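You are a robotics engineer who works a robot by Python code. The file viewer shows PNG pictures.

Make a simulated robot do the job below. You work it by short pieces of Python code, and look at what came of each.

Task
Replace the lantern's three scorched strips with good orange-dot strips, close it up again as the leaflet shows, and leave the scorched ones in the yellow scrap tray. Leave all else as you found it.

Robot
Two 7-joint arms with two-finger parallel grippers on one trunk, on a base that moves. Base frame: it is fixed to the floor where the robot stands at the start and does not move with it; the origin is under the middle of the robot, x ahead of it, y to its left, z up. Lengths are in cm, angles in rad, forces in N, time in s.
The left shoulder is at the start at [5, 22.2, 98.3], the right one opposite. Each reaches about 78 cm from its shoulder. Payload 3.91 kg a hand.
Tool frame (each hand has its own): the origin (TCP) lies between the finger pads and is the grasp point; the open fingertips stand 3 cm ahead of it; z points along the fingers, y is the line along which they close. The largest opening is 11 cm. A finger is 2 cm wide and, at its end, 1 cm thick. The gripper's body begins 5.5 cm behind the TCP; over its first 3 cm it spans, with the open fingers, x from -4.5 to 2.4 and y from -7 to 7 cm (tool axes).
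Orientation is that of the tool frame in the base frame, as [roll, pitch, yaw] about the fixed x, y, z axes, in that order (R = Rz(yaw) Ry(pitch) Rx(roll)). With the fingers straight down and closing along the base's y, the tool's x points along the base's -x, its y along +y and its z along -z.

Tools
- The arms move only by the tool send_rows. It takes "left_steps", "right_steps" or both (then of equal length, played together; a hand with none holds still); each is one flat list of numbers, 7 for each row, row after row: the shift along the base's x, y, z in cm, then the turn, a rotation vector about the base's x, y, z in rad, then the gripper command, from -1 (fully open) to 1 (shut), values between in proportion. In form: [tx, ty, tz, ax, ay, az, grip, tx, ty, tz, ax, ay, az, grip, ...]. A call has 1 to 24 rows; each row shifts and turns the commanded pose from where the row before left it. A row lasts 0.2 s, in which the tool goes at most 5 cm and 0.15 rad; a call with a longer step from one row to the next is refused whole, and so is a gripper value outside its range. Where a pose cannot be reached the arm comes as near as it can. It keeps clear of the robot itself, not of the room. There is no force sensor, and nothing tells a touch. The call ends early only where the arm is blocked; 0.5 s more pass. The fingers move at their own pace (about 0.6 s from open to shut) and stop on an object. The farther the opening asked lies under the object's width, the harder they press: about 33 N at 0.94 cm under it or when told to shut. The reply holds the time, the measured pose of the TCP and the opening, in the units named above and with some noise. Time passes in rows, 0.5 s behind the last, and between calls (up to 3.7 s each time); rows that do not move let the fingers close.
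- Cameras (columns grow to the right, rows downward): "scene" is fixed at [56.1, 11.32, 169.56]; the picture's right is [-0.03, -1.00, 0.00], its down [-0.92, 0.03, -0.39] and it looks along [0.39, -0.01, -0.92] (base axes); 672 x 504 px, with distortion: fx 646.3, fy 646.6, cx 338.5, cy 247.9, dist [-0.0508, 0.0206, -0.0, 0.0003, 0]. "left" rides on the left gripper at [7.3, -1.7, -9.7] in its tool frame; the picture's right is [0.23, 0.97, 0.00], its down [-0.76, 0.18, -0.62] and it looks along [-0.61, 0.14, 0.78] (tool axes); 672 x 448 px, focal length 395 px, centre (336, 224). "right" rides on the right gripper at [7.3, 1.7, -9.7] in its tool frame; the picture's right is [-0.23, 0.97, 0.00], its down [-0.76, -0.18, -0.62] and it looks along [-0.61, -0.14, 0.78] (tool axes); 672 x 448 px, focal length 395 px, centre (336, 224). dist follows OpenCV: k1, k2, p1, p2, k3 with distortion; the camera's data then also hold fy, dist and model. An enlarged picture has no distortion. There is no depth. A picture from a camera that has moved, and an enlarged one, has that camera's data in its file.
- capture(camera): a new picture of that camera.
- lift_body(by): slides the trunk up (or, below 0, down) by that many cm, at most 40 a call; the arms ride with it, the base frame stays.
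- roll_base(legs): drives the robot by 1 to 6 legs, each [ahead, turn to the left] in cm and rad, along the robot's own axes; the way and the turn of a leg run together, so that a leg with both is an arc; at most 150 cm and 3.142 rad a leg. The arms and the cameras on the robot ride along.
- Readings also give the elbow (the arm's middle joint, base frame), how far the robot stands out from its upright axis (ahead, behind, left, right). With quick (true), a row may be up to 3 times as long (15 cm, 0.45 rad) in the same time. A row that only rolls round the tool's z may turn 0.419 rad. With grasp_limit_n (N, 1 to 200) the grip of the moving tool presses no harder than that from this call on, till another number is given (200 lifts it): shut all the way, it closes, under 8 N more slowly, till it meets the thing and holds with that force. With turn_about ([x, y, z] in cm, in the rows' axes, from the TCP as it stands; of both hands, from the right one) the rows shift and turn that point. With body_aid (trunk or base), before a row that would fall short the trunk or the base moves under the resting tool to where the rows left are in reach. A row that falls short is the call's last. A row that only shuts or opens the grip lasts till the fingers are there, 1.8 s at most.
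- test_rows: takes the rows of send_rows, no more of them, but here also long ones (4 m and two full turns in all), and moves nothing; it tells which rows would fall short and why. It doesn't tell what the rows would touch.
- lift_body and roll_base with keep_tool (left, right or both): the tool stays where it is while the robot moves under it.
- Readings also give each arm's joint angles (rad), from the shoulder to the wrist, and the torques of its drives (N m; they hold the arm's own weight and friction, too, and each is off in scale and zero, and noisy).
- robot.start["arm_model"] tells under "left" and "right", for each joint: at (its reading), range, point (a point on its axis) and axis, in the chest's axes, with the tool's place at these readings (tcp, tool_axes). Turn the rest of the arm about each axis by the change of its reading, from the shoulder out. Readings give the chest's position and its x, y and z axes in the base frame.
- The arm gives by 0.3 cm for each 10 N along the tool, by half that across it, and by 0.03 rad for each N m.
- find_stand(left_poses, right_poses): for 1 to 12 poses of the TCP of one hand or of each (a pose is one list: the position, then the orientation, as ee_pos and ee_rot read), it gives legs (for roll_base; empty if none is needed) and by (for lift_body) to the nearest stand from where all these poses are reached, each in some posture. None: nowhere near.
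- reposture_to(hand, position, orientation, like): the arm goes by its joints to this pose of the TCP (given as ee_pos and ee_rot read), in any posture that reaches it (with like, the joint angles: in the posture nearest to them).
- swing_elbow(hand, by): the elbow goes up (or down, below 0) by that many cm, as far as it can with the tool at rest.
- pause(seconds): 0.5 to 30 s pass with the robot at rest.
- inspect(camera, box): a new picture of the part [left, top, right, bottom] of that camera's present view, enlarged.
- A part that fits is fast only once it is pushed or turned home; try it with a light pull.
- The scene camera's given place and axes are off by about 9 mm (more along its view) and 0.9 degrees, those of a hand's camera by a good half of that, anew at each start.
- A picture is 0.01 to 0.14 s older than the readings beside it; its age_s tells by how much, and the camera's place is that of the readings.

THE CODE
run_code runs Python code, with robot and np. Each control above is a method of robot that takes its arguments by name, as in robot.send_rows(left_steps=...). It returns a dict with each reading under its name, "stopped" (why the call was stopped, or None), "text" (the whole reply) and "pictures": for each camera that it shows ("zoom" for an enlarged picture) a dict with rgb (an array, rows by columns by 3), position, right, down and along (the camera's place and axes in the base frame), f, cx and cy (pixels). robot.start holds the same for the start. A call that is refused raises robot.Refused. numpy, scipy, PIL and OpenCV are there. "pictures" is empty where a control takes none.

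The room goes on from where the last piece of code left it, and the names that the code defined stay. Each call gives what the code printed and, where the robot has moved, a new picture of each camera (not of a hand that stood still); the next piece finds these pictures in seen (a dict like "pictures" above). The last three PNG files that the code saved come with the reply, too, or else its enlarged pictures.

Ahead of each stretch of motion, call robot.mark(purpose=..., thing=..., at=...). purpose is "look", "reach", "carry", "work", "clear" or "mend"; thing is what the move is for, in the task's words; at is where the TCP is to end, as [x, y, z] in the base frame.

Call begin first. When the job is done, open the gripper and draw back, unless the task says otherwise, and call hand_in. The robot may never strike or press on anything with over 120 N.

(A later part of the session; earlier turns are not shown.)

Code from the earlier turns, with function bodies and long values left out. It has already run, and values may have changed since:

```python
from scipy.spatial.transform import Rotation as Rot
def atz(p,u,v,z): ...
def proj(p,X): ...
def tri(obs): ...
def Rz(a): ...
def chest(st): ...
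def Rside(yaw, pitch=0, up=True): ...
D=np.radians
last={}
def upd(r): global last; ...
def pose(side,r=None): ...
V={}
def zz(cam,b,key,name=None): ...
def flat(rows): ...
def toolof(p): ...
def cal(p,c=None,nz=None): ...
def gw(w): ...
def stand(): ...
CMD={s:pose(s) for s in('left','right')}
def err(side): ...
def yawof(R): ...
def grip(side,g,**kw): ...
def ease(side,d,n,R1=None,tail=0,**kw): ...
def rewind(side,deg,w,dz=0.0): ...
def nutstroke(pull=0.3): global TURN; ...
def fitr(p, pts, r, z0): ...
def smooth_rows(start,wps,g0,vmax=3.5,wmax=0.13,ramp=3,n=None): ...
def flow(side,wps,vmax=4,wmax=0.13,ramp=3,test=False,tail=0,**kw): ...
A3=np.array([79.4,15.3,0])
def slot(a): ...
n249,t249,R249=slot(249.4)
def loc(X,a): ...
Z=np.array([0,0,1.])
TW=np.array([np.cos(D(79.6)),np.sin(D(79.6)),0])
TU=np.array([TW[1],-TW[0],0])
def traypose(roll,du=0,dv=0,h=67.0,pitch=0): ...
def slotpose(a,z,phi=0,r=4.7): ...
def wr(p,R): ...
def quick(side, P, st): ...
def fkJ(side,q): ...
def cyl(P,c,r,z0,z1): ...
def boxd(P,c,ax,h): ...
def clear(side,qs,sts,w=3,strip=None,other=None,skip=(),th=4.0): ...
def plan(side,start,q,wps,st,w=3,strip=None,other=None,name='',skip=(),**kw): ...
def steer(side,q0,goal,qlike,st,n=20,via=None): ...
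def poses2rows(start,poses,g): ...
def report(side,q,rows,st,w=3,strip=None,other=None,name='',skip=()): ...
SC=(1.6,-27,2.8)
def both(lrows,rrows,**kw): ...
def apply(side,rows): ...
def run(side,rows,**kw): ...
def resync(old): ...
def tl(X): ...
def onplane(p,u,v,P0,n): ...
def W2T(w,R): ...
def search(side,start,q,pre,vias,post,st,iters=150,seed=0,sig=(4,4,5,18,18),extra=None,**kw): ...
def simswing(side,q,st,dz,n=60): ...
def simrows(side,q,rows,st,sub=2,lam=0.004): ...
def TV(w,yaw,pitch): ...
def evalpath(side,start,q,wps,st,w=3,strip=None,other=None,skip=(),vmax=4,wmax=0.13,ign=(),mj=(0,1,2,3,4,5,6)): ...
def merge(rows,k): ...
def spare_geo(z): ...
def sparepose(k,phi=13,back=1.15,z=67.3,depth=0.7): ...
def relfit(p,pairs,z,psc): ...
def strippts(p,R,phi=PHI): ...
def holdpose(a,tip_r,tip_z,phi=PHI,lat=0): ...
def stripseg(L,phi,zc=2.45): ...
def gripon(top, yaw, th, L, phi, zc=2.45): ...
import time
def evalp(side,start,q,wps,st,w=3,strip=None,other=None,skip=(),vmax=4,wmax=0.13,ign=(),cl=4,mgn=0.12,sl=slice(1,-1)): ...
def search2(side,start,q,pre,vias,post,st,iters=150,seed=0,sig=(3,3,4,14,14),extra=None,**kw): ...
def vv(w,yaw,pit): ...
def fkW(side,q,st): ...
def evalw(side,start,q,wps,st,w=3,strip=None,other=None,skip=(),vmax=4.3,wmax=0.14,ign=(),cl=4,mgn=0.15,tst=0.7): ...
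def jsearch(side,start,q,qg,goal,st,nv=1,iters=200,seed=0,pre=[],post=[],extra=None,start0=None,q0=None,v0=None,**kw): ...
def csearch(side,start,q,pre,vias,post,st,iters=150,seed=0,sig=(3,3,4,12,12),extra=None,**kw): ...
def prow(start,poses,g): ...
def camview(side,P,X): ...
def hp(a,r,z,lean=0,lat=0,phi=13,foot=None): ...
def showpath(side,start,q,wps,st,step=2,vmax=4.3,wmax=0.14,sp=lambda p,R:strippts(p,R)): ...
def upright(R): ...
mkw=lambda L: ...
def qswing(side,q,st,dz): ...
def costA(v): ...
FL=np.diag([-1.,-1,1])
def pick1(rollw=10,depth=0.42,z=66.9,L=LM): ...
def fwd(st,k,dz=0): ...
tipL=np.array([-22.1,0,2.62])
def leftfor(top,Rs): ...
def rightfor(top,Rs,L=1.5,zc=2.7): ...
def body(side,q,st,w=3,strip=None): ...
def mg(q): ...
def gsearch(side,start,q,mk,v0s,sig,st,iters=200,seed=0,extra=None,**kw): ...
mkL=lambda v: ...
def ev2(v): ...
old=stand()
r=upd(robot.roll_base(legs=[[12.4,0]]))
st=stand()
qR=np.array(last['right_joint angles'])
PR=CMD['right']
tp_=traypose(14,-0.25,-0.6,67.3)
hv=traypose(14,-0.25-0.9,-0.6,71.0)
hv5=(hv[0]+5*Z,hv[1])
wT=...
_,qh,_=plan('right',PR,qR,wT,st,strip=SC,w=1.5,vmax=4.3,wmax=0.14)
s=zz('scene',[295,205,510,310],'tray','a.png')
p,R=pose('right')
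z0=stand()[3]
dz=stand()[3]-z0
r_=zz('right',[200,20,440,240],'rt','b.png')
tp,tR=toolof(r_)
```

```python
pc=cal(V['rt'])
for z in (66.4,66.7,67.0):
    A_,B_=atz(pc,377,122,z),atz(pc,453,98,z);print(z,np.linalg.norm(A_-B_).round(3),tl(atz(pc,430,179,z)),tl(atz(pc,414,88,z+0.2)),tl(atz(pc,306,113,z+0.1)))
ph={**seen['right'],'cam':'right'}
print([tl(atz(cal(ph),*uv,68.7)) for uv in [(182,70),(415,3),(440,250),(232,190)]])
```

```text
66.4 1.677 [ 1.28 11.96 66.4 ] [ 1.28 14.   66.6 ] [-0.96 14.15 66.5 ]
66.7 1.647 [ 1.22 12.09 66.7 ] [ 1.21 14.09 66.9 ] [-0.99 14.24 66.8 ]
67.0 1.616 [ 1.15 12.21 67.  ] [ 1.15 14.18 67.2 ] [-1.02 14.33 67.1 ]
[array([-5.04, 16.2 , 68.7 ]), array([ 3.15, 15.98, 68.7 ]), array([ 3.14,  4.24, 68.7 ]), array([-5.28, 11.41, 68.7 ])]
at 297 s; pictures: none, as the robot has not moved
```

```python
dv=1.4*TU-0.2*TW-3.42*Z
print(robot.test_rows(right_steps=flat([[*(dv/3),0,0,0,1]]*3))['text'])
ease('right',dv,6)
zz('right',[200,20,440,240],'rt','a.png')
robot.mark(purpose='clear',thing='third scorched strip',at=[98.3,10.8,70.3])
grip('right',gw(2.2))
zz('right',[200,20,440,240],'rt2','b.png')
```

```text
every row is in reach
right at [98.43 10.84 70.16] err [0.01 0.5  0.67] [-0.26  0.15  0.04] w 1.53 q [1.333, -0.077, -2.059, 0.445, -1.452, 1.005, -0.656] elb [71.56, -2.46, 99.27] tq [12.51, -1.0, 1.46, -1.17, -0.17, -0.29, -0.01]
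right at [98.42 10.89 70.12] err [-0.    0.55  0.63] [-0.04  0.4   0.1 ] w 2.18 q [1.332, -0.075, -2.059, 0.447, -1.452, 1.004, -0.654] elb [71.56, -2.46, 99.27] tq [13.18, -0.06, 2.07, -1.39, -0.13, -0.12, -0.09]
at 300 s; pictures: scene, right, a.png, b.png
```

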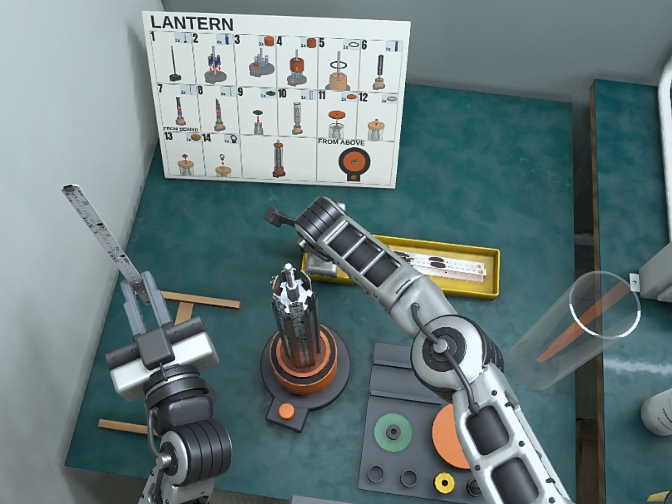

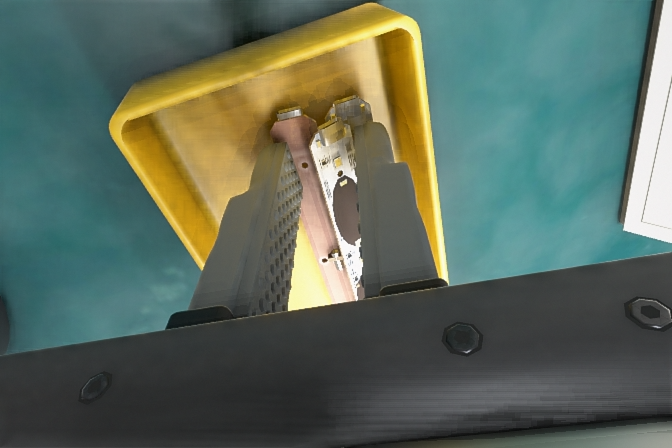

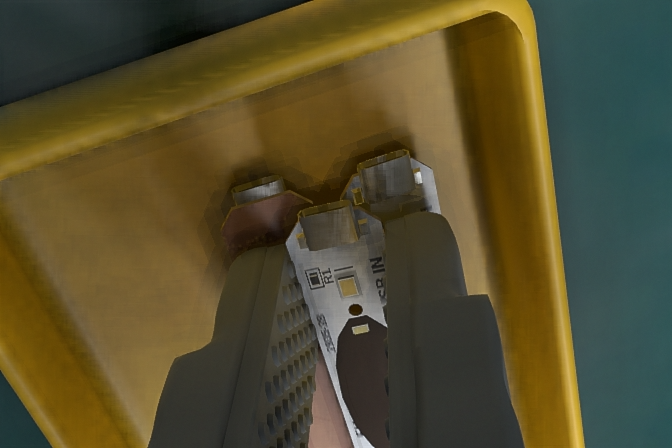

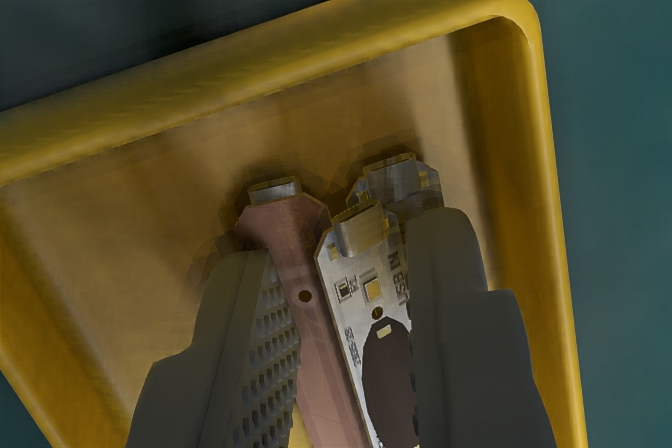

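```python
st=stand();print(st);c_,C_=chest(st)
def p6(P): return [*map(float,P[0]),*map(float,Rot.from_matrix(P[1]).as_euler('xyz'))]
for dzz in (0,4,8,12,20):
    line=[]
    for dx in (20,23,26,29,32):
        P=W2T(c_+C_@[dx,6,dzz],Rside(D(20)))
        r=robot.find_stand(right_poses=[p6(P)]);line.append((dx,r.get('legs'),r.get('by')))
    print(dzz,line)
```

```text
(35.88, 11.43, 0.124, 107.35)
0 [(20, [], 0.0), (23, [], 0.0), (26, [], 0.0), (29, [], 0.0), (32, [], 0.0)]
4 [(20, [], 0.0), (23, [], 0.0), (26, [], 0.0), (29, [], 0.0), (32, [], 0.0)]
8 [(20, [], 0.0), (23, [], 0.0), (26, [], 0.0), (29, [], 0.0), (32, [], 0.0)]
12 [(20, [], 0.0), (23, [], 0.0), (26, [], 0.0), (29, [], 0.0), (32, [], 0.0)]
20 [(20, [], 0.0), (23, [], 0.0), (26, [], 0.0), (29, [], 0.0), (32, [], 0.0)]
at 300 s; pictures: scene
```

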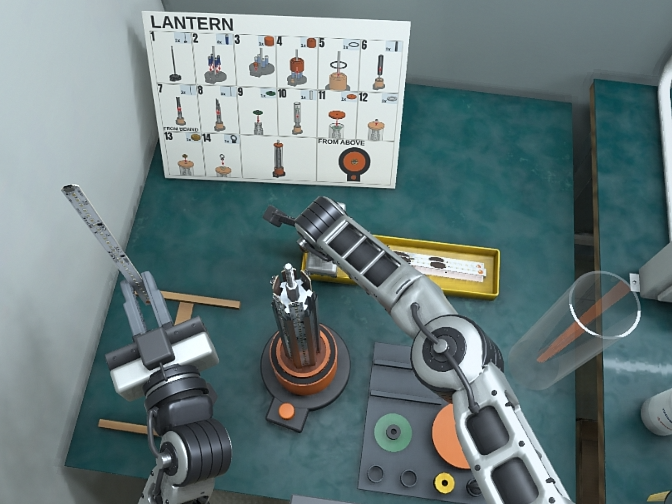

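```python
qR=np.array(last['right_joint angles']);qL=np.array(last['left_joint angles'])
stU=fwd(st,0,10);stC=fwd(st,-8.4,10);dUC=np.array([stC[0]-st[0],stC[1]-st[1],0])
PRu=(CMD['right'][0]+10*Z,CMD['right'][1]);PLu=(CMD['left'][0]+10*Z,CMD['left'][1])
HT=np.array([76,26.5,124.]);HR=Rside(D(18),0)
hoR=rightfor(HT,HR);hoL=leftfor(HT,HR);preR=(hoR[0]-5*HR[:,2],HR);print(hoR[0],hoL[0],wr(*preR))
_,qhl,_=plan('left',(PLu[0]+dUC,PLu[1]),qL,[hoL],stC,strip='mid',w=1.5)
othL=body('left',qL,stU,1.5,'mid')
goalU=(preR[0]-dUC,HR)
t0=time.time()
wU=csearch('right',PRu,qR,[],[[[92,6,100,72,45],[84,10,120,62,0]],[[93,5,98,75,40],[86,8,118,60,-5]],[[92,5,102,70,35],[84,14,121,50,0]]],[goalU],stU,iters=350,seed=1,w=2.2,other=othL,cl=4,mgn=0.25,extra=lambda i:30*(i[7][5]>0))
_,qpr,_=plan('right',PRu,qR,wU,stU,w=2.2,other=othL,vmax=4.3,wmax=0.14)
showpath('right',PRu,qR,wU,stU,step=2,sp=lambda p,R:(p,p+3*R[:,2]));print(time.time()-t0)
```

```text
[ 73.43214741  25.66565412 122.5       ] [ 73.68667731  25.26998451 101.9       ] [ 50.56874875  18.23688557 122.5       ]
 left 6 rows; end q [ 0.19 -0.   -0.73  2.   -1.2  -1.23  0.97] elb [37. 32. 88.] miss 0.0 margin 0.23 j 4 row 0 dq 0.12
    {}
30.0 (21, 60, 4.2, 6, 6, 0.28, 0.28, array([ 2.02,  0.04, -1.68,  2.05,  0.42, -1.73, -1.29]), array([ 70.,  -6., 130.])) [[95.0, 6.0, 100.0, 67.0, 20.0], [89.0, 12.0, 117.0, 47.0, -11.0]]
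 right 21 rows; end q [ 2.02  0.04 -1.68  2.05  0.42 -1.73 -1.29] elb [ 70.  -6. 130.] miss 0.0 margin 0.28 j 6 row 20 dq 0.28
    {}
0 [98. 11. 80.] yaw -7 pit 76 roll 14 foot [99. 11. 77.] d 14.9 [ 1.35 -0.04 -2.06  0.5  -1.45  0.99 -0.63] [ 72.  -3. 110.]
2 [98.  9. 83.] yaw 33 pit 72 roll 12 foot [99.  9. 80.] d 15.7 [ 1.44  0.22 -2.01  0.88 -1.44  0.82 -0.54] [ 73. -11. 113.]
4 [98.  8. 87.] yaw 55 pit 60 roll 10 foot [98.  9. 84.] d 16.9 [ 1.46  0.46 -1.9   1.14 -1.37  0.67 -0.59] [ 72. -18. 114.]
6 [97.  7. 91.] yaw 63 pit 46 roll 7 foot [98.  9. 89.] d 16.5 [ 1.42  0.65 -1.74  1.31 -1.22  0.57 -0.73] [ 70. -23. 113.]
8 [96.  7. 97.] yaw 67 pit 31 roll 3 foot [97.  9. 95.] d 15.5 [ 1.31  0.79 -1.54  1.43 -1.02  0.51 -0.91] [ 68. -27. 112.]
10 [ 94.   7. 103.] yaw 65 pit 17 roll 1 foot [ 95.   9. 102.] d 14.4 [ 1.2   0.88 -1.35  1.58 -0.87  0.39 -1.01] [ 65. -29. 110.]
12 [ 92.   9. 111.] yaw 57 pit 3 roll 1 foot [ 94.  11. 111.] d 13.6 [ 1.43  0.95 -1.57  1.85 -0.93 -0.04 -0.78] [ 65. -31. 115.]
14 [ 89.  12. 117.] yaw 49 pit -10 roll 0 foot [ 91.  14. 118.] d 12.4 [ 1.7   0.87 -1.84  2.05 -0.67 -0.56 -0.9 ] [ 67. -29. 120.]
16 [ 85.  16. 121.] yaw 36 pit -7 roll -1 foot [ 87.  18. 121.] d 12.2 [ 1.92  0.63 -1.89  2.21 -0.11 -1.07 -1.2 ] [ 69. -23. 125.]
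18 [ 79.  23. 123.] yaw 23 pit -2 roll -0 foot [ 82.  24. 123.] d 15.0 [ 2.01  0.21 -1.74  2.14  0.31 -1.57 -1.28] [ 71. -11. 130.]
20 [ 77.  26. 123.] yaw 18 pit 0 roll 0 foot [ 80.  27. 123.] d 16.9 [ 2.02  0.04 -1.68  2.05  0.42 -1.73 -1.29] [ 70.  -6. 130.]
20 [ 77.  26. 123.] yaw 18 pit 0 roll 0 foot [ 80.  27. 123.] d 16.9 [ 2.02  0.04 -1.68  2.05  0.42 -1.73 -1.29] [ 70.  -6. 130.]
13.32442307472229
at 300 s; pictures: none, as the robot has not moved
```

```python
wU=csearch('right',PRu,qR,[],[[[95,6,100,67,20],[89,12,117,47,-11]],[[97,7,96,75,15],[90,14,114,55,-20]],[[96,8,95,70,20],[88,16,114,45,-20]]],[goalU],stU,iters=400,seed=2,w=2.2,other=othL,cl=4,mgn=0.25,extra=lambda i:30*(i[7][5]>0)+0.7*max(0,i[8][2]-119))
_,qpr,_=plan('right',PRu,qR,wU,stU,w=2.2,other=othL,vmax=4.3,wmax=0.14)
showpath('right',PRu,qR,wU,stU,step=3,sp=lambda p,R:(p,p+3*R[:,2]))
olh=body('left',qhl,stC,1.5)
_,qho,_=plan('right',preR,qpr,[hoR],stC,w=2.2,other=olh)
def h249(r,z,lat=0,lean=0,L=1.5,zc=2.7):
    R=Rside(D(69.4),-D(lean));return A3+r*n249+lat*t249+Z*z-R@np.array([L-28.55,0,zc]),R
g249=h249(4,102);print(g249[0])
S2=(1.5,-27,2.7)
w9=csearch('right',hoR,qho,[],[[[70,20,125,35,0],[71,10,128,58,0]]],[g249],stC,iters=150,seed=2,w=1.5,strip=S2,ign=(('core','strip'),),tst=2.0,cl=4,mgn=0.25)
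_,q9,_=plan('right',hoR,qho,w9,stC,w=1.5,strip=S2)
showpath('right',hoR,qho,w9,stC,step=2,sp=lambda p,R:(p+R@[1.5,0,2.7],p+R@[-27,0,2.7]))
plan('right',g249,q9,[h249(2,101),h249(2,76)],stC,w=1.5,skip=('core',));
```

```text
35.9 (22, 61, 4.3, 6, 6, 0.17, 0.28, array([ 1.62,  0.03, -1.4 ,  2.05,  0.09, -1.83, -1.7 ]), array([ 73.,  -5., 119.])) [[96.0, 5.0, 100.0, 66.0, 16.0], [86.0, 9.0, 116.0, 41.0, -15.0]]
 right 22 rows; end q [ 1.62  0.03 -1.4   2.05  0.09 -1.83 -1.7 ] elb [ 73.  -5. 119.] miss 0.0 margin 0.17 j 6 row 21 dq 0.28
    {}
0 [98. 11. 80.] yaw -7 pit 76 roll 14 foot [99. 11. 77.] d 14.9 [ 1.35 -0.04 -2.06  0.51 -1.45  0.99 -0.63] [ 72.  -3. 110.]
3 [98.  8. 84.] yaw 46 pit 66 roll 12 foot [99.  9. 82.] d 16.4 [ 1.46  0.35 -1.96  1.02 -1.42  0.73 -0.56] [ 73. -15. 113.]
6 [97.  6. 91.] yaw 62 pit 45 roll 8 foot [98.  8. 88.] d 17.5 [ 1.39  0.65 -1.72  1.27 -1.2   0.56 -0.79] [ 70. -23. 113.]
9 [96.  5. 98.] yaw 66 pit 23 roll 2 foot [97.  8. 97.] d 16.7 [ 1.17  0.81 -1.36  1.41 -0.86  0.51 -1.12] [ 66. -28. 109.]
12 [ 93.   6. 107.] yaw 56 pit 3 roll 2 foot [ 94.   9. 107.] d 14.1 [ 1.08  0.96 -1.24  1.79 -0.78  0.07 -1.11] [ 63. -31. 109.]
15 [ 86.   9. 116.] yaw 41 pit -15 roll 0 foot [ 88.  11. 117.] d 10.4 [ 1.27  0.94 -1.47  2.21 -0.63 -0.71 -1.25] [ 65. -31. 112.]
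18 [ 80.  18. 121.] yaw 26 pit -5 roll -1 foot [ 83.  20. 122.] d 12.0 [ 1.54  0.44 -1.45  2.29 -0.04 -1.51 -1.65] [ 72. -17. 117.]
21 [ 77.  26. 123.] yaw 18 pit 0 roll 0 foot [ 80.  27. 123.] d 16.9 [ 1.62  0.03 -1.4   2.05  0.09 -1.83 -1.7 ] [ 73.  -5. 119.]
21 [ 77.  26. 123.] yaw 18 pit 0 roll 0 foot [ 80.  27. 123.] d 16.9 [ 1.62  0.03 -1.4   2.05  0.09 -1.83 -1.7 ] [ 73.  -5. 119.]
 right 5 rows; end q [ 1.61  0.04 -1.41  1.89  0.08 -1.66 -1.71] elb [ 65.  -7. 119.] miss 0.0 margin 0.18 j 6 row 0 dq 0.07
    {}
[ 77.04266096   9.02840111 129.05      ]
16.9 (13, 22, 6, 6, 2.2, 0.37, 0.29, array([ 2.24,  0.93, -1.99,  1.9 ,  0.36,  0.2 , -1.52]), array([ 54., -32., 129.])) [[75.0, 25.0, 123.0, 40.0, -19.0], [72.0, 11.0, 128.0, 74.0, 2.0]]
 right 14 rows; end q [ 2.24  0.93 -1.99  1.9   0.36  0.2  -1.53] elb [ 54. -32. 129.] miss 0.0 margin 0.37 j 6 row 0 dq 0.27
    {('core', 'strip'): (0.5, 13)}
0 [ 73.  26. 123.] yaw 19 pit -0 roll -0 foot [76. 27. 96.] d 9.5 [ 1.61  0.06 -1.42  1.89  0.07 -1.64 -1.7 ] [ 65.  -7. 119.]
2 [ 75.  26. 123.] yaw 28 pit -8 roll -1 foot [80. 29. 97.] d 10.9 [ 1.57  0.18 -1.47  1.94 -0.09 -1.39 -1.63] [ 65. -11. 118.]
4 [ 75.  25. 123.] yaw 40 pit -18 roll -0 foot [84. 32. 98.] d 13.3 [ 1.51  0.32 -1.51  1.96 -0.37 -1.07 -1.47] [ 65. -15. 116.]
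6 [ 74.  22. 124.] yaw 53 pit -11 roll 2 foot [80. 28. 98.] d 9.2 [ 1.62  0.56 -1.51  2.07 -0.16 -0.72 -1.46] [ 63. -22. 119.]
8 [ 73.  16. 127.] yaw 65 pit -3 roll 1 foot [ 75.  19. 100.] d 3.0 [ 1.91  0.86 -1.65  2.12  0.21 -0.24 -1.53] [ 58. -30. 124.]
10 [ 74.  11. 129.] yaw 72 pit 2 roll 0 foot [ 74.  13. 102.] d 3.2 [ 2.28  0.94 -2.    2.01  0.36  0.16 -1.51] [ 53. -32. 129.]
12 [ 77.  10. 130.] yaw 70 pit 0 roll 0 foot [ 78.  12. 103.] d 1.3 [ 2.24  0.93 -1.99  1.9   0.36  0.2  -1.52] [ 54. -32. 129.]
12 [ 77.  10. 130.] yaw 70 pit 0 roll 0 foot [ 78.  12. 103.] d 1.3 [ 2.24  0.93 -1.99  1.9   0.36  0.2  -1.52] [ 54. -32. 129.]
 right 11 rows; end q [ 1.03  0.88 -1.34  1.84  0.18  0.18 -2.14] elb [ 56. -30. 107.] miss 0.0 margin 0.56 j 4 row 5 dq 0.18
    {}
at 300 s; pictures: none, as the robot has not moved
```

```python
robot.mark(purpose='clear',thing='third scorched strip in the tray',at=[98.4,10.9,80])
upd(robot.lift_body(by=10));print(stand())
for s_ in('left','right'): CMD[s_]=(CMD[s_][0]+10*Z,CMD[s_][1]);err(s_)
flow('right',wU,4.3,0.14,test=True);
```

```text
(36.0, 11.41, 0.127, 117.43)
left at [ 80.69  33.09 107.11] err [0.07 0.41 0.15] [ 0.01 -0.03  0.07] w 1.48 q [0.216, 0.155, -0.553, 2.292, -0.787, -1.248, 0.681] elb [45.67, 38.6, 88.9] tq [8.69, -0.77, 1.31, 5.26, -0.61, 0.7, -0.04]
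right at [98.37 10.95 80.  ] err [-0.05  0.61  0.51] [-0.2  0.2  0.1] w 2.18 q [1.33, -0.073, -2.053, 0.449, -1.459, 1.002, -0.654] elb [71.35, -2.35, 109.21] tq [13.42, -0.29, 1.47, -1.09, -0.18, 0.02, 0.0]
22 every row is in reach
at 302 s; pictures: scene, right, left
```

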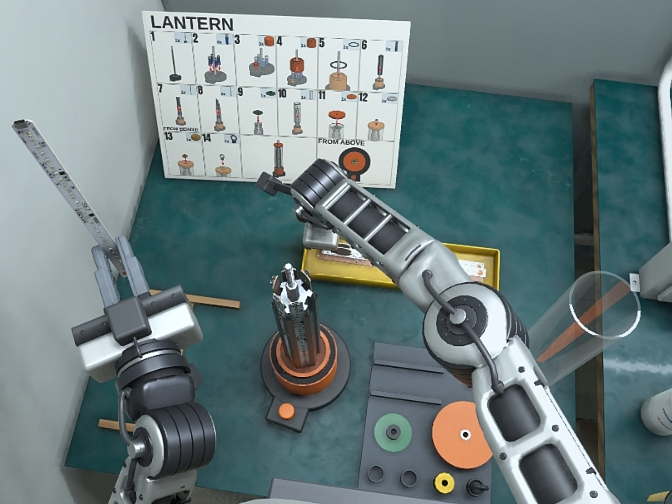

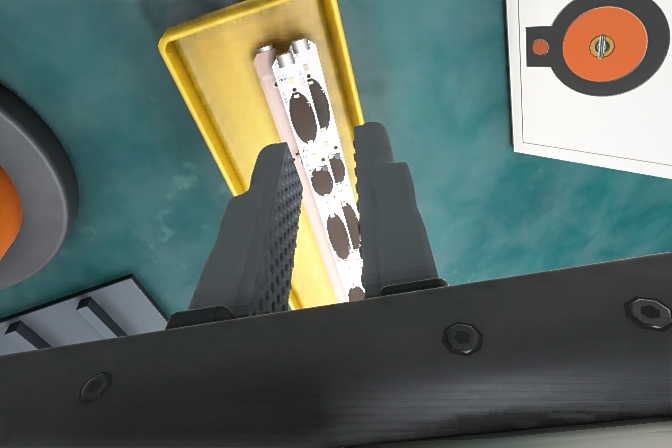

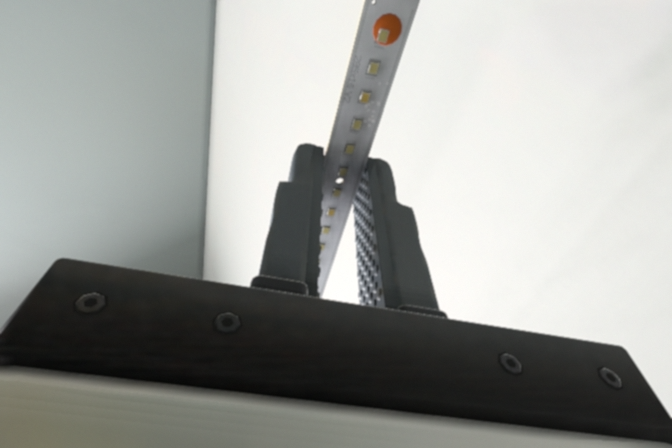

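```python
robot.mark(purpose='reach',thing='last good strip (hand-over from the left hand)',at=[round(float(x),1) for x in hoR[0]])
flow('right',wU,4.3,0.14)
st=stand();qR=np.array(last['right_joint angles']);qL=np.array(last['left_joint angles'])
sts=[fwd(st,-k) for k in np.linspace(0,8.4,5)];print(clear('right',[qR]*5,sts,2.2,th=7),clear('left',[qL]*5,sts,1.5,'mid',th=7))
```

```text
right at [ 77.1   25.86 123.01] err [0.09 0.7  0.51] [-0.1   0.19  0.24] w 2.18 q [1.567, 0.012, -1.37, 2.037, 0.042, -1.834, -1.758] elb [73.07, -4.61, 117.84] tq [8.46, 0.07, 4.17, -0.33, -0.63, 0.14, -0.05]
{} {}
at 307 s; pictures: scene, right
```

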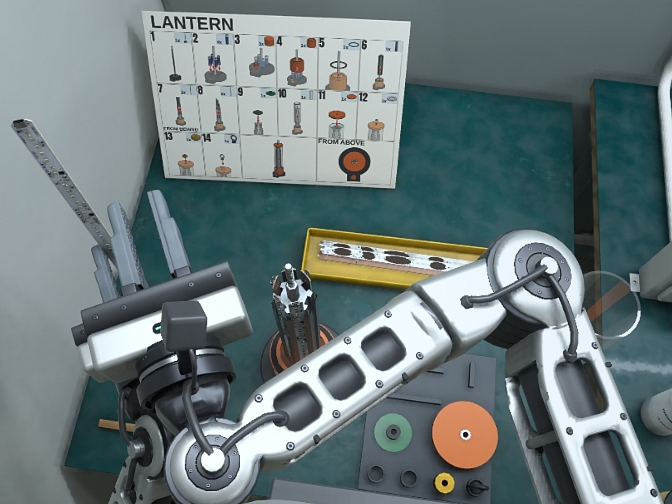

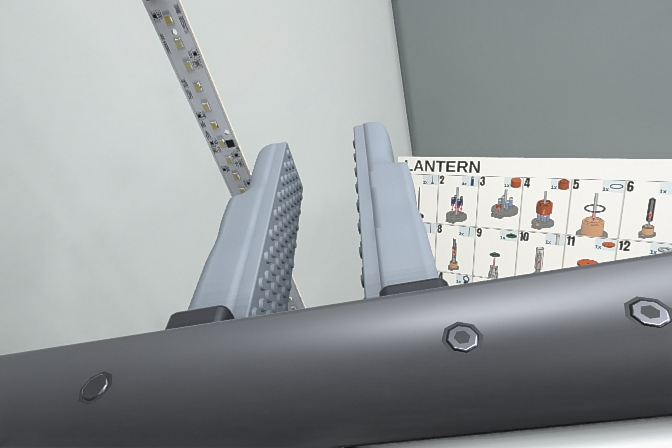

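```python
old=stand();r=upd(robot.roll_base(legs=[[-8.4,0]]));print(stand(),last['robot x, y, heading']);resync(old)
robot.mark(purpose='carry',thing='last good strip (to the right hand)',at=[round(float(x),1) for x in hoL[0]])
flow('left',[hoL],test=True)
flow('left',[hoL],3,0.1)
r_=zz('right',[250,40,430,180],'rh','a.png');s=zz('scene',[85,195,165,275],'sh','b.png')
print(proj(cal(s),HT),proj(cal(r_),HT))
```

```text
(27.63, 10.34, 0.123, 117.45) [27.61, 9.99, 0.123]
left at [ 72.54  32.21 107.31] err [0.2  0.78 0.37] [-0.04 -0.1   0.24] w 1.48 q [0.216, 0.155, -0.553, 2.292, -0.787, -1.248, 0.681] elb [37.44, 37.76, 88.95] tq [8.2, -0.54, 1.25, 5.44, -0.72, 0.68, -0.05]
right at [ 68.74  24.88 123.15] err [0.03 0.95 0.67] [-0.08 -0.06  0.53] w 2.18 q [1.567, 0.014, -1.372, 2.039, 0.038, -1.834, -1.758] elb [64.9, -5.87, 118.02] tq [9.06, 0.9, 4.09, 0.32, -0.72, 0.15, 0.0]
6 every row is in reach
left at [ 73.64  26.1  102.35] err [-0.05  0.83  0.45] [0.01 0.1  0.25] w 1.48 q [0.178, -0.005, -0.719, 2.004, -1.203, -1.222, 0.962] elb [36.96, 32.27, 88.51] tq [7.52, -2.79, 0.74, 5.74, -0.83, 0.62, 0.04]
[373.35718894 306.77421078] [334.76452949 146.9300021 ]
at 309 s; pictures: scene, right, left, a.png, b.png
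```

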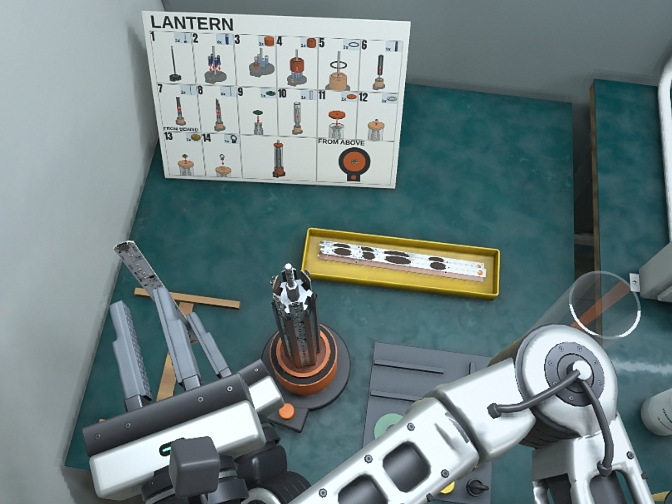

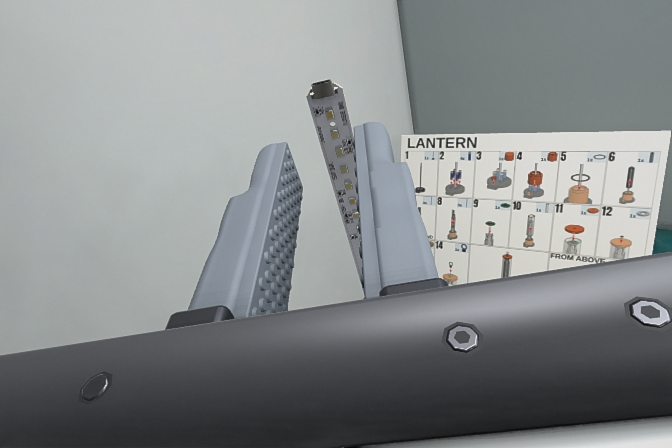

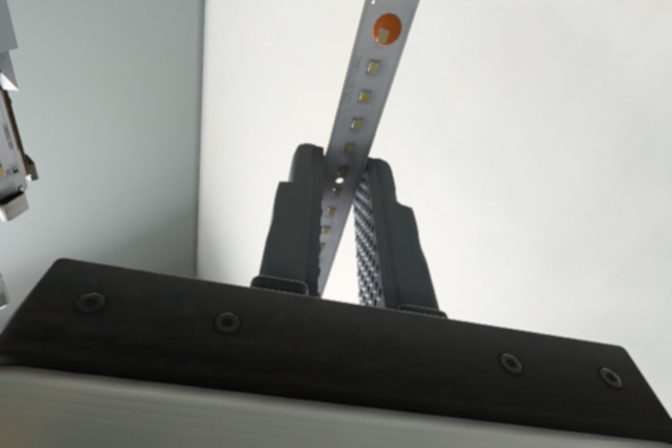

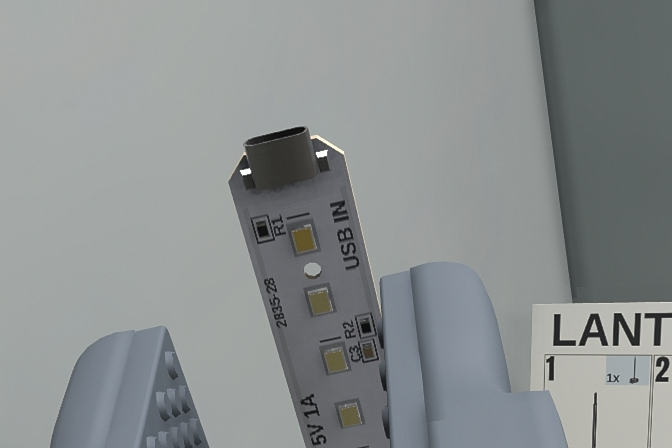

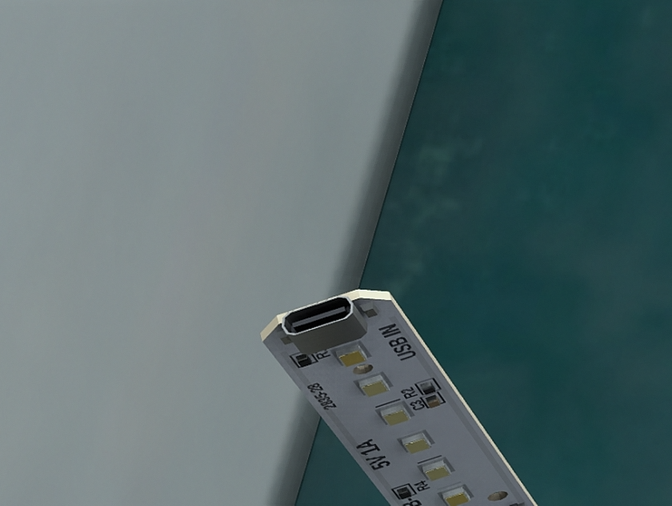

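```python
ps_=cal(V['sh']);pr_=cal(V['rh']);tp,tR=toolof(V['rh']);print(tp-CMD['right'][0])
PT={}
for nm,a,b in [('usb',(277,135),(318,315)),('shL',(229,181),(262,339)),('shR',(344,155),(391,299)),('hole',(312,269),(363,368)),('led4',(349,413),(414,442))]:
    X,er=tri([(pr_,*a),(ps_,*b)]);PT[nm]=X;print(nm,X.round(2),'tool',(tR.T@(X-tp)).round(2),er)
w_=PT['shR']-PT['shL'];print(np.linalg.norm(w_),np.degrees(np.arctan2(w_[1],w_[0]))+90)
for z in (123.6,123.9,124.2):
    w_=atz(ps_,391,299,z)-atz(ps_,262,339,z);print(np.linalg.norm(w_).round(3),np.degrees(np.arctan2(w_[1],w_[0]))+90)
pl_,Rl=pose('left');print('left model top',pl_+Rl@tipL,'grip',pl_+Rl@[0,0,2.62])
d_=PT['hole']-(pl_+Rl@[0,0,2.55]);print(tR.T@d_/np.linalg.norm(d_))
```

```text
[0.07103114 0.88476805 0.62861504]
usb [ 75.75  27.09 124.34] tool [1.22 0.02 7.34] [0.05, 0.05]
shL [ 75.68  27.92 123.83] tool [ 0.71 -0.78  7.53] [0.05, 0.05]
shR [ 76.17  26.41 123.82] tool [0.7  0.8  7.52] [0.05, 0.05]
hole [ 75.88  27.15 122.37] tool [-0.75  0.01  7.48] [0.06, 0.06]
led4 [ 75.84  27.15 120.  ] tool [-3.12 -0.01  7.44] [0.04, 0.04]
1.5862206342113372 17.97434568339294
1.599 17.493570775329005
1.589 17.493570775329275
1.578 17.493570775329502
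left model top [ 75.98756898  27.33677372 124.44601119] grip [ 75.94799903  27.33996969 102.34604685]
[ 0.9999548   0.00940619 -0.00138859]
at 309 s; pictures: none, as the robot has not moved
```

```python
CMD['left']=(CMD['left'][0]+[0.05,0.8,0.42],CMD['left'][1]);CMD['right']=(CMD['right'][0]+[0.05,0.88,0.6],CMD['right'][1])
robot.mark(purpose='reach',thing='last good strip (hand-over from the left hand)',at=[73.5,26.4,122.8])
ease('right',CMD['right'][1]@np.array([-0.28,0.01,4.98]),7)
r_=zz('right',[250,70,410,190],'rh','a.png');s=zz('scene',[100,220,160,280],'sh','b.png')
```

```text
right at [ 73.57  26.34 122.83] err [0.07 0.02 0.03] [-0.15 -0.05  0.59] w 2.18 q [1.559, 0.035, -1.381, 1.883, 0.03, -1.656, -1.756] elb [64.92, -6.46, 117.55] tq [9.71, 0.64, 3.91, 0.04, -0.7, 0.32, 0.02]
at 311 s; pictures: scene, right, left, a.png, b.png
```

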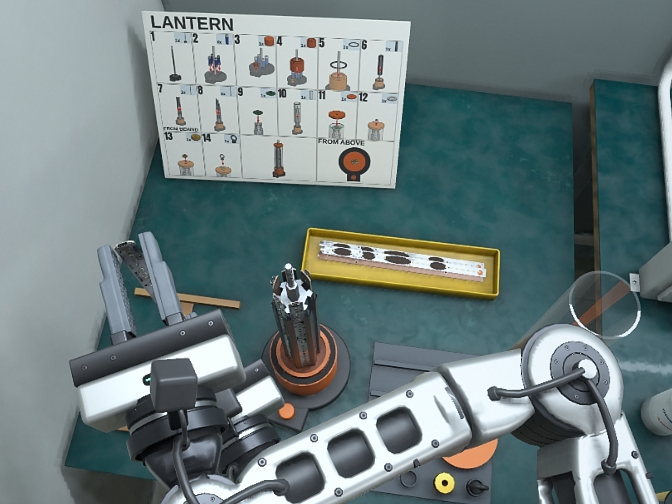

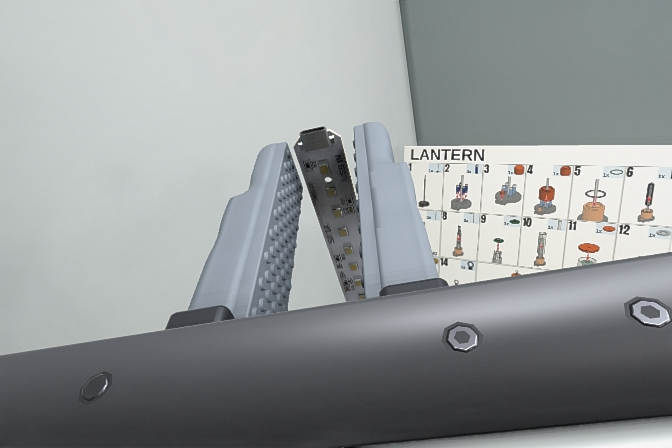

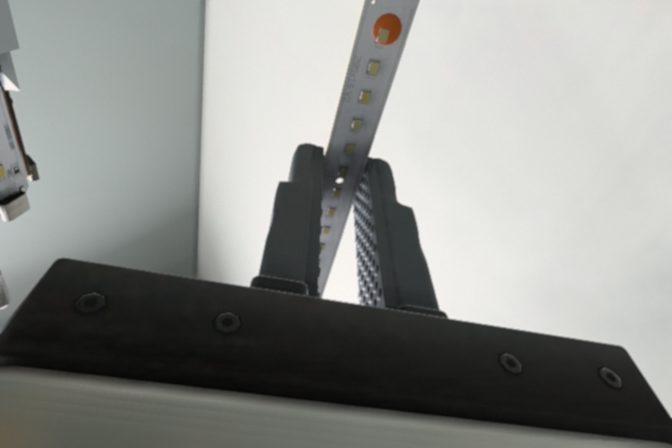

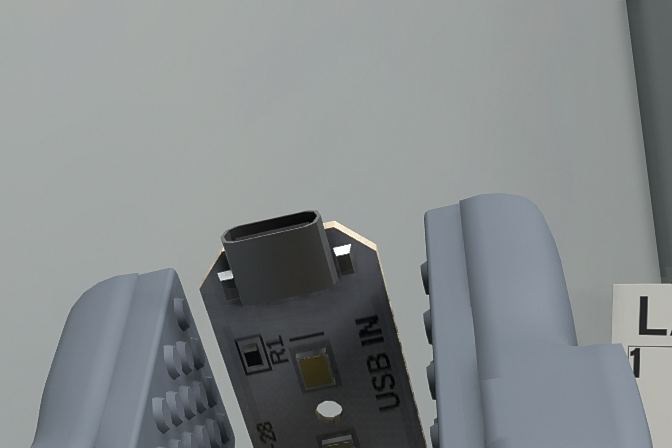

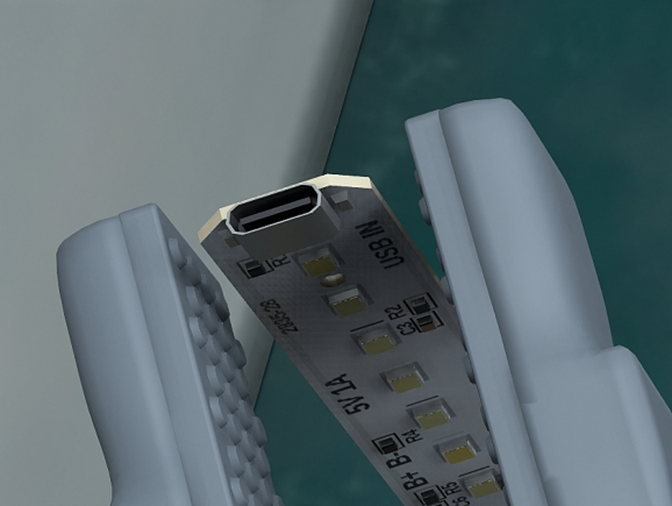

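```python
grip('right',1,grasp_limit_n=20)
zz('right',[250,70,410,190],'rh2','a.png');zz('left',[240,100,440,240],'l13','b.png')
st=stand();qR=np.array(last['right_joint angles']);qL=np.array(last['left_joint angles']);PL=CMD['left'];PR=CMD['right']
for park in [(np.array([66,32,101.]),Rside(D(-20),0)@FL),(np.array([68,33,101.]),Rside(D(-22),D(5))@FL),(np.array([67,33,100.]),Rside(D(-10),D(0))@FL)]:
    wl=[(PL[0]-4.5*PL[1][:,2],PL[1],gw(3.0)),park]
    plan('left',PL,qL,wl,st,w=3);print([camview('left',park,A3+Z*z) for z in(100,106,112)])
```

```text
right at [ 73.57  26.36 122.82] err [0.07 0.04 0.02] [-0.1  -0.02  0.7 ] w 1.51 q [1.557, 0.035, -1.381, 1.883, 0.03, -1.655, -1.756] elb [64.92, -6.46, 117.55] tq [9.88, 0.79, 4.24, -0.04, -0.77, 0.18, -0.01]
 left 11 rows; end q [-0.18  0.95 -0.39  2.39 -0.57 -0.39  1.29] elb [26. 56. 99.] miss 0.0 margin 0.07 j 4 row 7 dq 0.19
    {('wall', 'upper'): (-0.6, 10), ('wall', 'fore'): (3.6, 10)}
[(np.float64(164.0), np.float64(-8.0), np.float64(30.2)), (np.float64(168.0), np.float64(86.0), np.float64(32.0)), (np.float64(170.0), np.float64(159.0), np.float64(34.8))]
 left 12 rows; end q [-0.05  1.02 -0.4   2.35 -0.21 -0.39  1.07] elb [ 28.  58. 101.] miss 0.0 margin 0.1 j 4 row 8 dq 0.19
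    {('wall', 'upper'): (-2.4, 11), ('wall', 'fore'): (1.8, 11)}
[(np.float64(142.0), np.float64(18.0), np.float64(29.9)), (np.float64(145.0), np.float64(112.0), np.float64(31.6)), (np.float64(148.0), np.float64(186.0), np.float64(34.2))]
 left 10 rows; end q [-0.16  0.83 -0.45  2.38 -0.66 -0.57  1.26] elb [26. 54. 97.] miss 0.0 margin 0.11 j 4 row 7 dq 0.19
    {('wall', 'upper'): (1.6, 9)}
[(np.float64(69.0), np.float64(1.0), np.float64(29.4)), (np.float64(86.0), np.float64(103.0), np.float64(31.4)), (np.float64(99.0), np.float64(180.0), np.float64(34.4))]
at 312 s; pictures: scene, right, left, a.png, b.png
```

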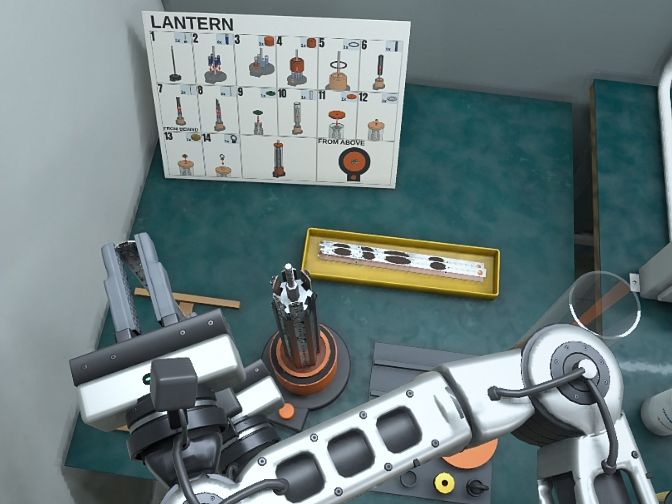

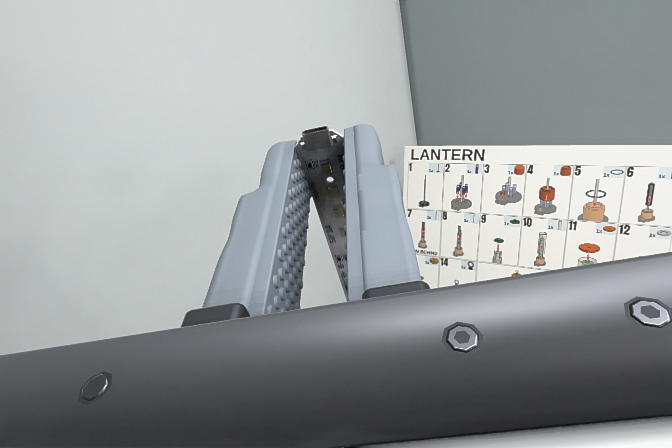

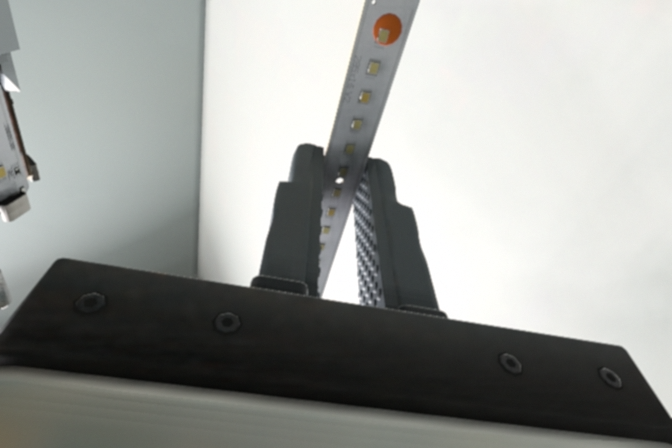

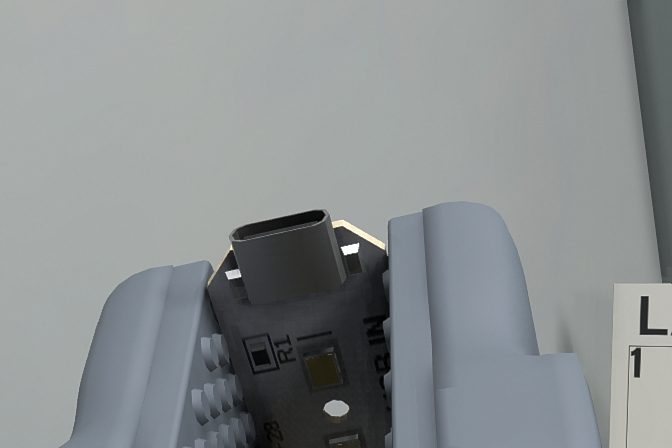

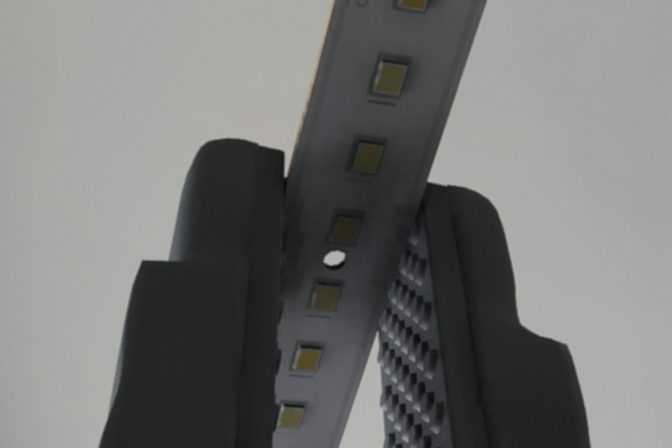

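```python
for park in [(np.array([65,23,97.]),Rside(D(2),0)@FL),(np.array([65,24,98.]),Rside(D(0),D(5))@FL),(np.array([66,24,98.]),Rside(D(-5),D(8))@FL),(np.array([65,25,99.]),Rside(D(5),D(8))@FL)]:
    wl=[(PL[0]-4.5*PL[1][:,2],PL[1],gw(3.0)),park]
    plan('left',PL,qL,wl,st,w=3);print([tuple(map(float,camview('left',park,A3+Z*z))) for z in(100,106,112)])
```

```text
left 8 rows; end q [-0.09  0.4  -0.86  2.27 -1.12 -0.94  1.16] elb [27. 43. 89.] miss 0.0 margin 0.23 j 4 row 5 dq 0.11
    {}
[(193.0, 89.0, 26.8), (193.0, 173.0, 29.6), (192.0, 236.0, 33.3)]
 left 9 rows; end q [-0.09  0.42 -0.8   2.37 -0.89 -0.96  0.98] elb [28. 44. 90.] miss 0.0 margin 0.14 j 4 row 7 dq 0.1
    {}
[(185.0, 91.0, 27.0), (183.0, 178.0, 29.4), (182.0, 246.0, 32.8)]
 left 9 rows; end q [-0.04  0.47 -0.75  2.39 -0.67 -0.93  0.89] elb [29. 45. 90.] miss 0.0 margin 0.13 j 4 row 7 dq 0.13
    {}
[(203.0, 109.0, 26.6), (198.0, 195.0, 28.9), (194.0, 264.0, 32.3)]
 left 8 rows; end q [-0.08  0.35 -0.77  2.41 -0.85 -1.08  0.87] elb [28. 42. 89.] miss 0.0 margin 0.11 j 4 row 7 dq 0.12
    {}
[(141.0, 82.0, 26.7), (142.0, 176.0, 28.9), (144.0, 250.0, 32.0)]
at 312 s; pictures: none, as the robot has not moved
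```

```python
park=(np.array([66,23.5,97.]),Rside(D(2),0)@FL)
rows=[[0]*6+[gw(3.0)]]+smooth_rows(PL,[(PL[0]-4.5*PL[1][:,2],PL[1]),park],gw(3.0),3,0.11)
t=robot.test_rows(left_steps=flat(rows))['text'];print(t);assert 'every row' in t
robot.mark(purpose='clear',thing='last good strip (handed over)',at=[66,23.5,97])
run('left',rows)
zz('right',[250,70,410,190],'rh3','a.png')
qL=np.array(last['left_joint angles']);othL=body('left',qL,st,3)
S2=(1.5,-27,2.58)
def h249(r,z,lat=0,lean=0,L=1.5,zc=2.58):
    R=Rside(D(69.4),-D(lean));return A3+r*n249+lat*t249+Z*z-R@np.array([L-28.55,0,zc]),R
g249=h249(4.2,102)
w9=csearch('right',PR,qR,[],[[[71,21,125,35,0],[71,11,128,58,0]],[[71.5,20,124,40,-3],[72,9,127,65,-3]]],[g249],st,iters=250,seed=2,w=1.5,strip=S2,other=othL,ign=(('core','strip'),),tst=2.5,cl=3.5,mgn=0.25,vmax=3,wmax=0.11,extra=lambda i:0.3*max(0,i[8][2]-120))
_,q9,_=plan('right',PR,qR,w9,st,w=1.5,strip=S2,other=othL,vmax=3,wmax=0.11)
showpath('right',PR,qR,w9,st,step=2,vmax=3,wmax=0.11,sp=lambda p,R:(p+R@[1.5,0,2.58],p+R@[-27,0,2.58]))
flow('right',w9,3,0.11,test=True);
```

```text
every row is in reach
left at [65.95 23.39 96.96] err [-0.05 -0.11 -0.04] [0.08 0.06 0.35] w 2.95 q [0.009, 0.454, -0.916, 2.257, -1.075, -1.007, 1.201] elb [29.8, 44.82, 90.0] tq [4.95, 0.94, 2.11, 5.85, -0.9, 0.3, 0.03]
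25.4 (18, 34, 3.8, 6, 2.5, 0.29, 0.25, array([ 2.2 ,  0.96, -1.96,  1.91,  0.29,  0.21, -1.49]), array([ 54., -32., 128.])) [[73.0, 20.0, 117.0, 64.0, -4.0], [68.0, 13.0, 120.0, 80.0, 5.0]]
 right 18 rows; end q [ 2.2   0.96 -1.96  1.91  0.29  0.21 -1.49] elb [ 54. -32. 128.] miss 0.0 margin 0.29 j 4 row 12 dq 0.25
    {('arm', 'strip'): (3.8, 10), ('core', 'strip'): (1.2, 17)}
0 [ 74.  26. 123.] yaw 19 pit -0 roll 0 foot [76. 27. 96.] d 9.4 [ 1.55  0.04 -1.38  1.89  0.03 -1.64 -1.75] [ 65.  -7. 117.]
2 [ 74.  26. 120.] yaw 28 pit -1 roll -0 foot [76. 27. 93.] d 9.6 [ 1.49  0.17 -1.42  1.99 -0.01 -1.44 -1.72] [ 65. -11. 115.]
4 [ 73.  24. 118.] yaw 41 pit -2 roll -0 foot [76. 27. 91.] d 8.9 [ 1.44  0.36 -1.44  2.08 -0.04 -1.12 -1.7 ] [ 64. -16. 114.]
6 [ 73.  22. 117.] yaw 53 pit -3 roll -0 foot [75. 25. 90.] d 7.7 [ 1.41  0.55 -1.44  2.12 -0.05 -0.75 -1.68] [ 63. -22. 113.]
8 [ 73.  20. 117.] yaw 65 pit -3 roll 0 foot [75. 23. 90.] d 6.2 [ 1.4   0.72 -1.44  2.11 -0.03 -0.36 -1.66] [ 61. -26. 114.]
10 [ 69.  15. 119.] yaw 75 pit 2 roll 0 foot [69. 16. 92.] d 7.2 [ 1.72  0.94 -1.66  2.21  0.19 -0.08 -1.67] [ 57. -32. 120.]
12 [ 68.  12. 122.] yaw 78 pit 4 roll 0 foot [68. 12. 94.] d 8.7 [ 2.03  1.04 -1.89  2.22  0.26  0.11 -1.6 ] [ 53. -34. 124.]
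14 [ 71.  10. 125.] yaw 74 pit 2 roll 0 foot [72. 11. 98.] d 5.7 [ 2.15  1.05 -1.94  2.13  0.28  0.15 -1.54] [ 52. -34. 126.]
16 [ 77.   9. 129.] yaw 70 pit 0 roll 0 foot [ 77.  11. 102.] d 2.0 [ 2.2   0.97 -1.96  1.93  0.29  0.21 -1.49] [ 53. -33. 128.]
17 [ 77.   9. 129.] yaw 70 pit 0 roll 0 foot [ 78.  11. 102.] d 2.0 [ 2.2   0.96 -1.96  1.91  0.29  0.21 -1.49] [ 54. -32. 128.]
18 every row is in reach
at 315 s; pictures: scene, right, left, a.png
```

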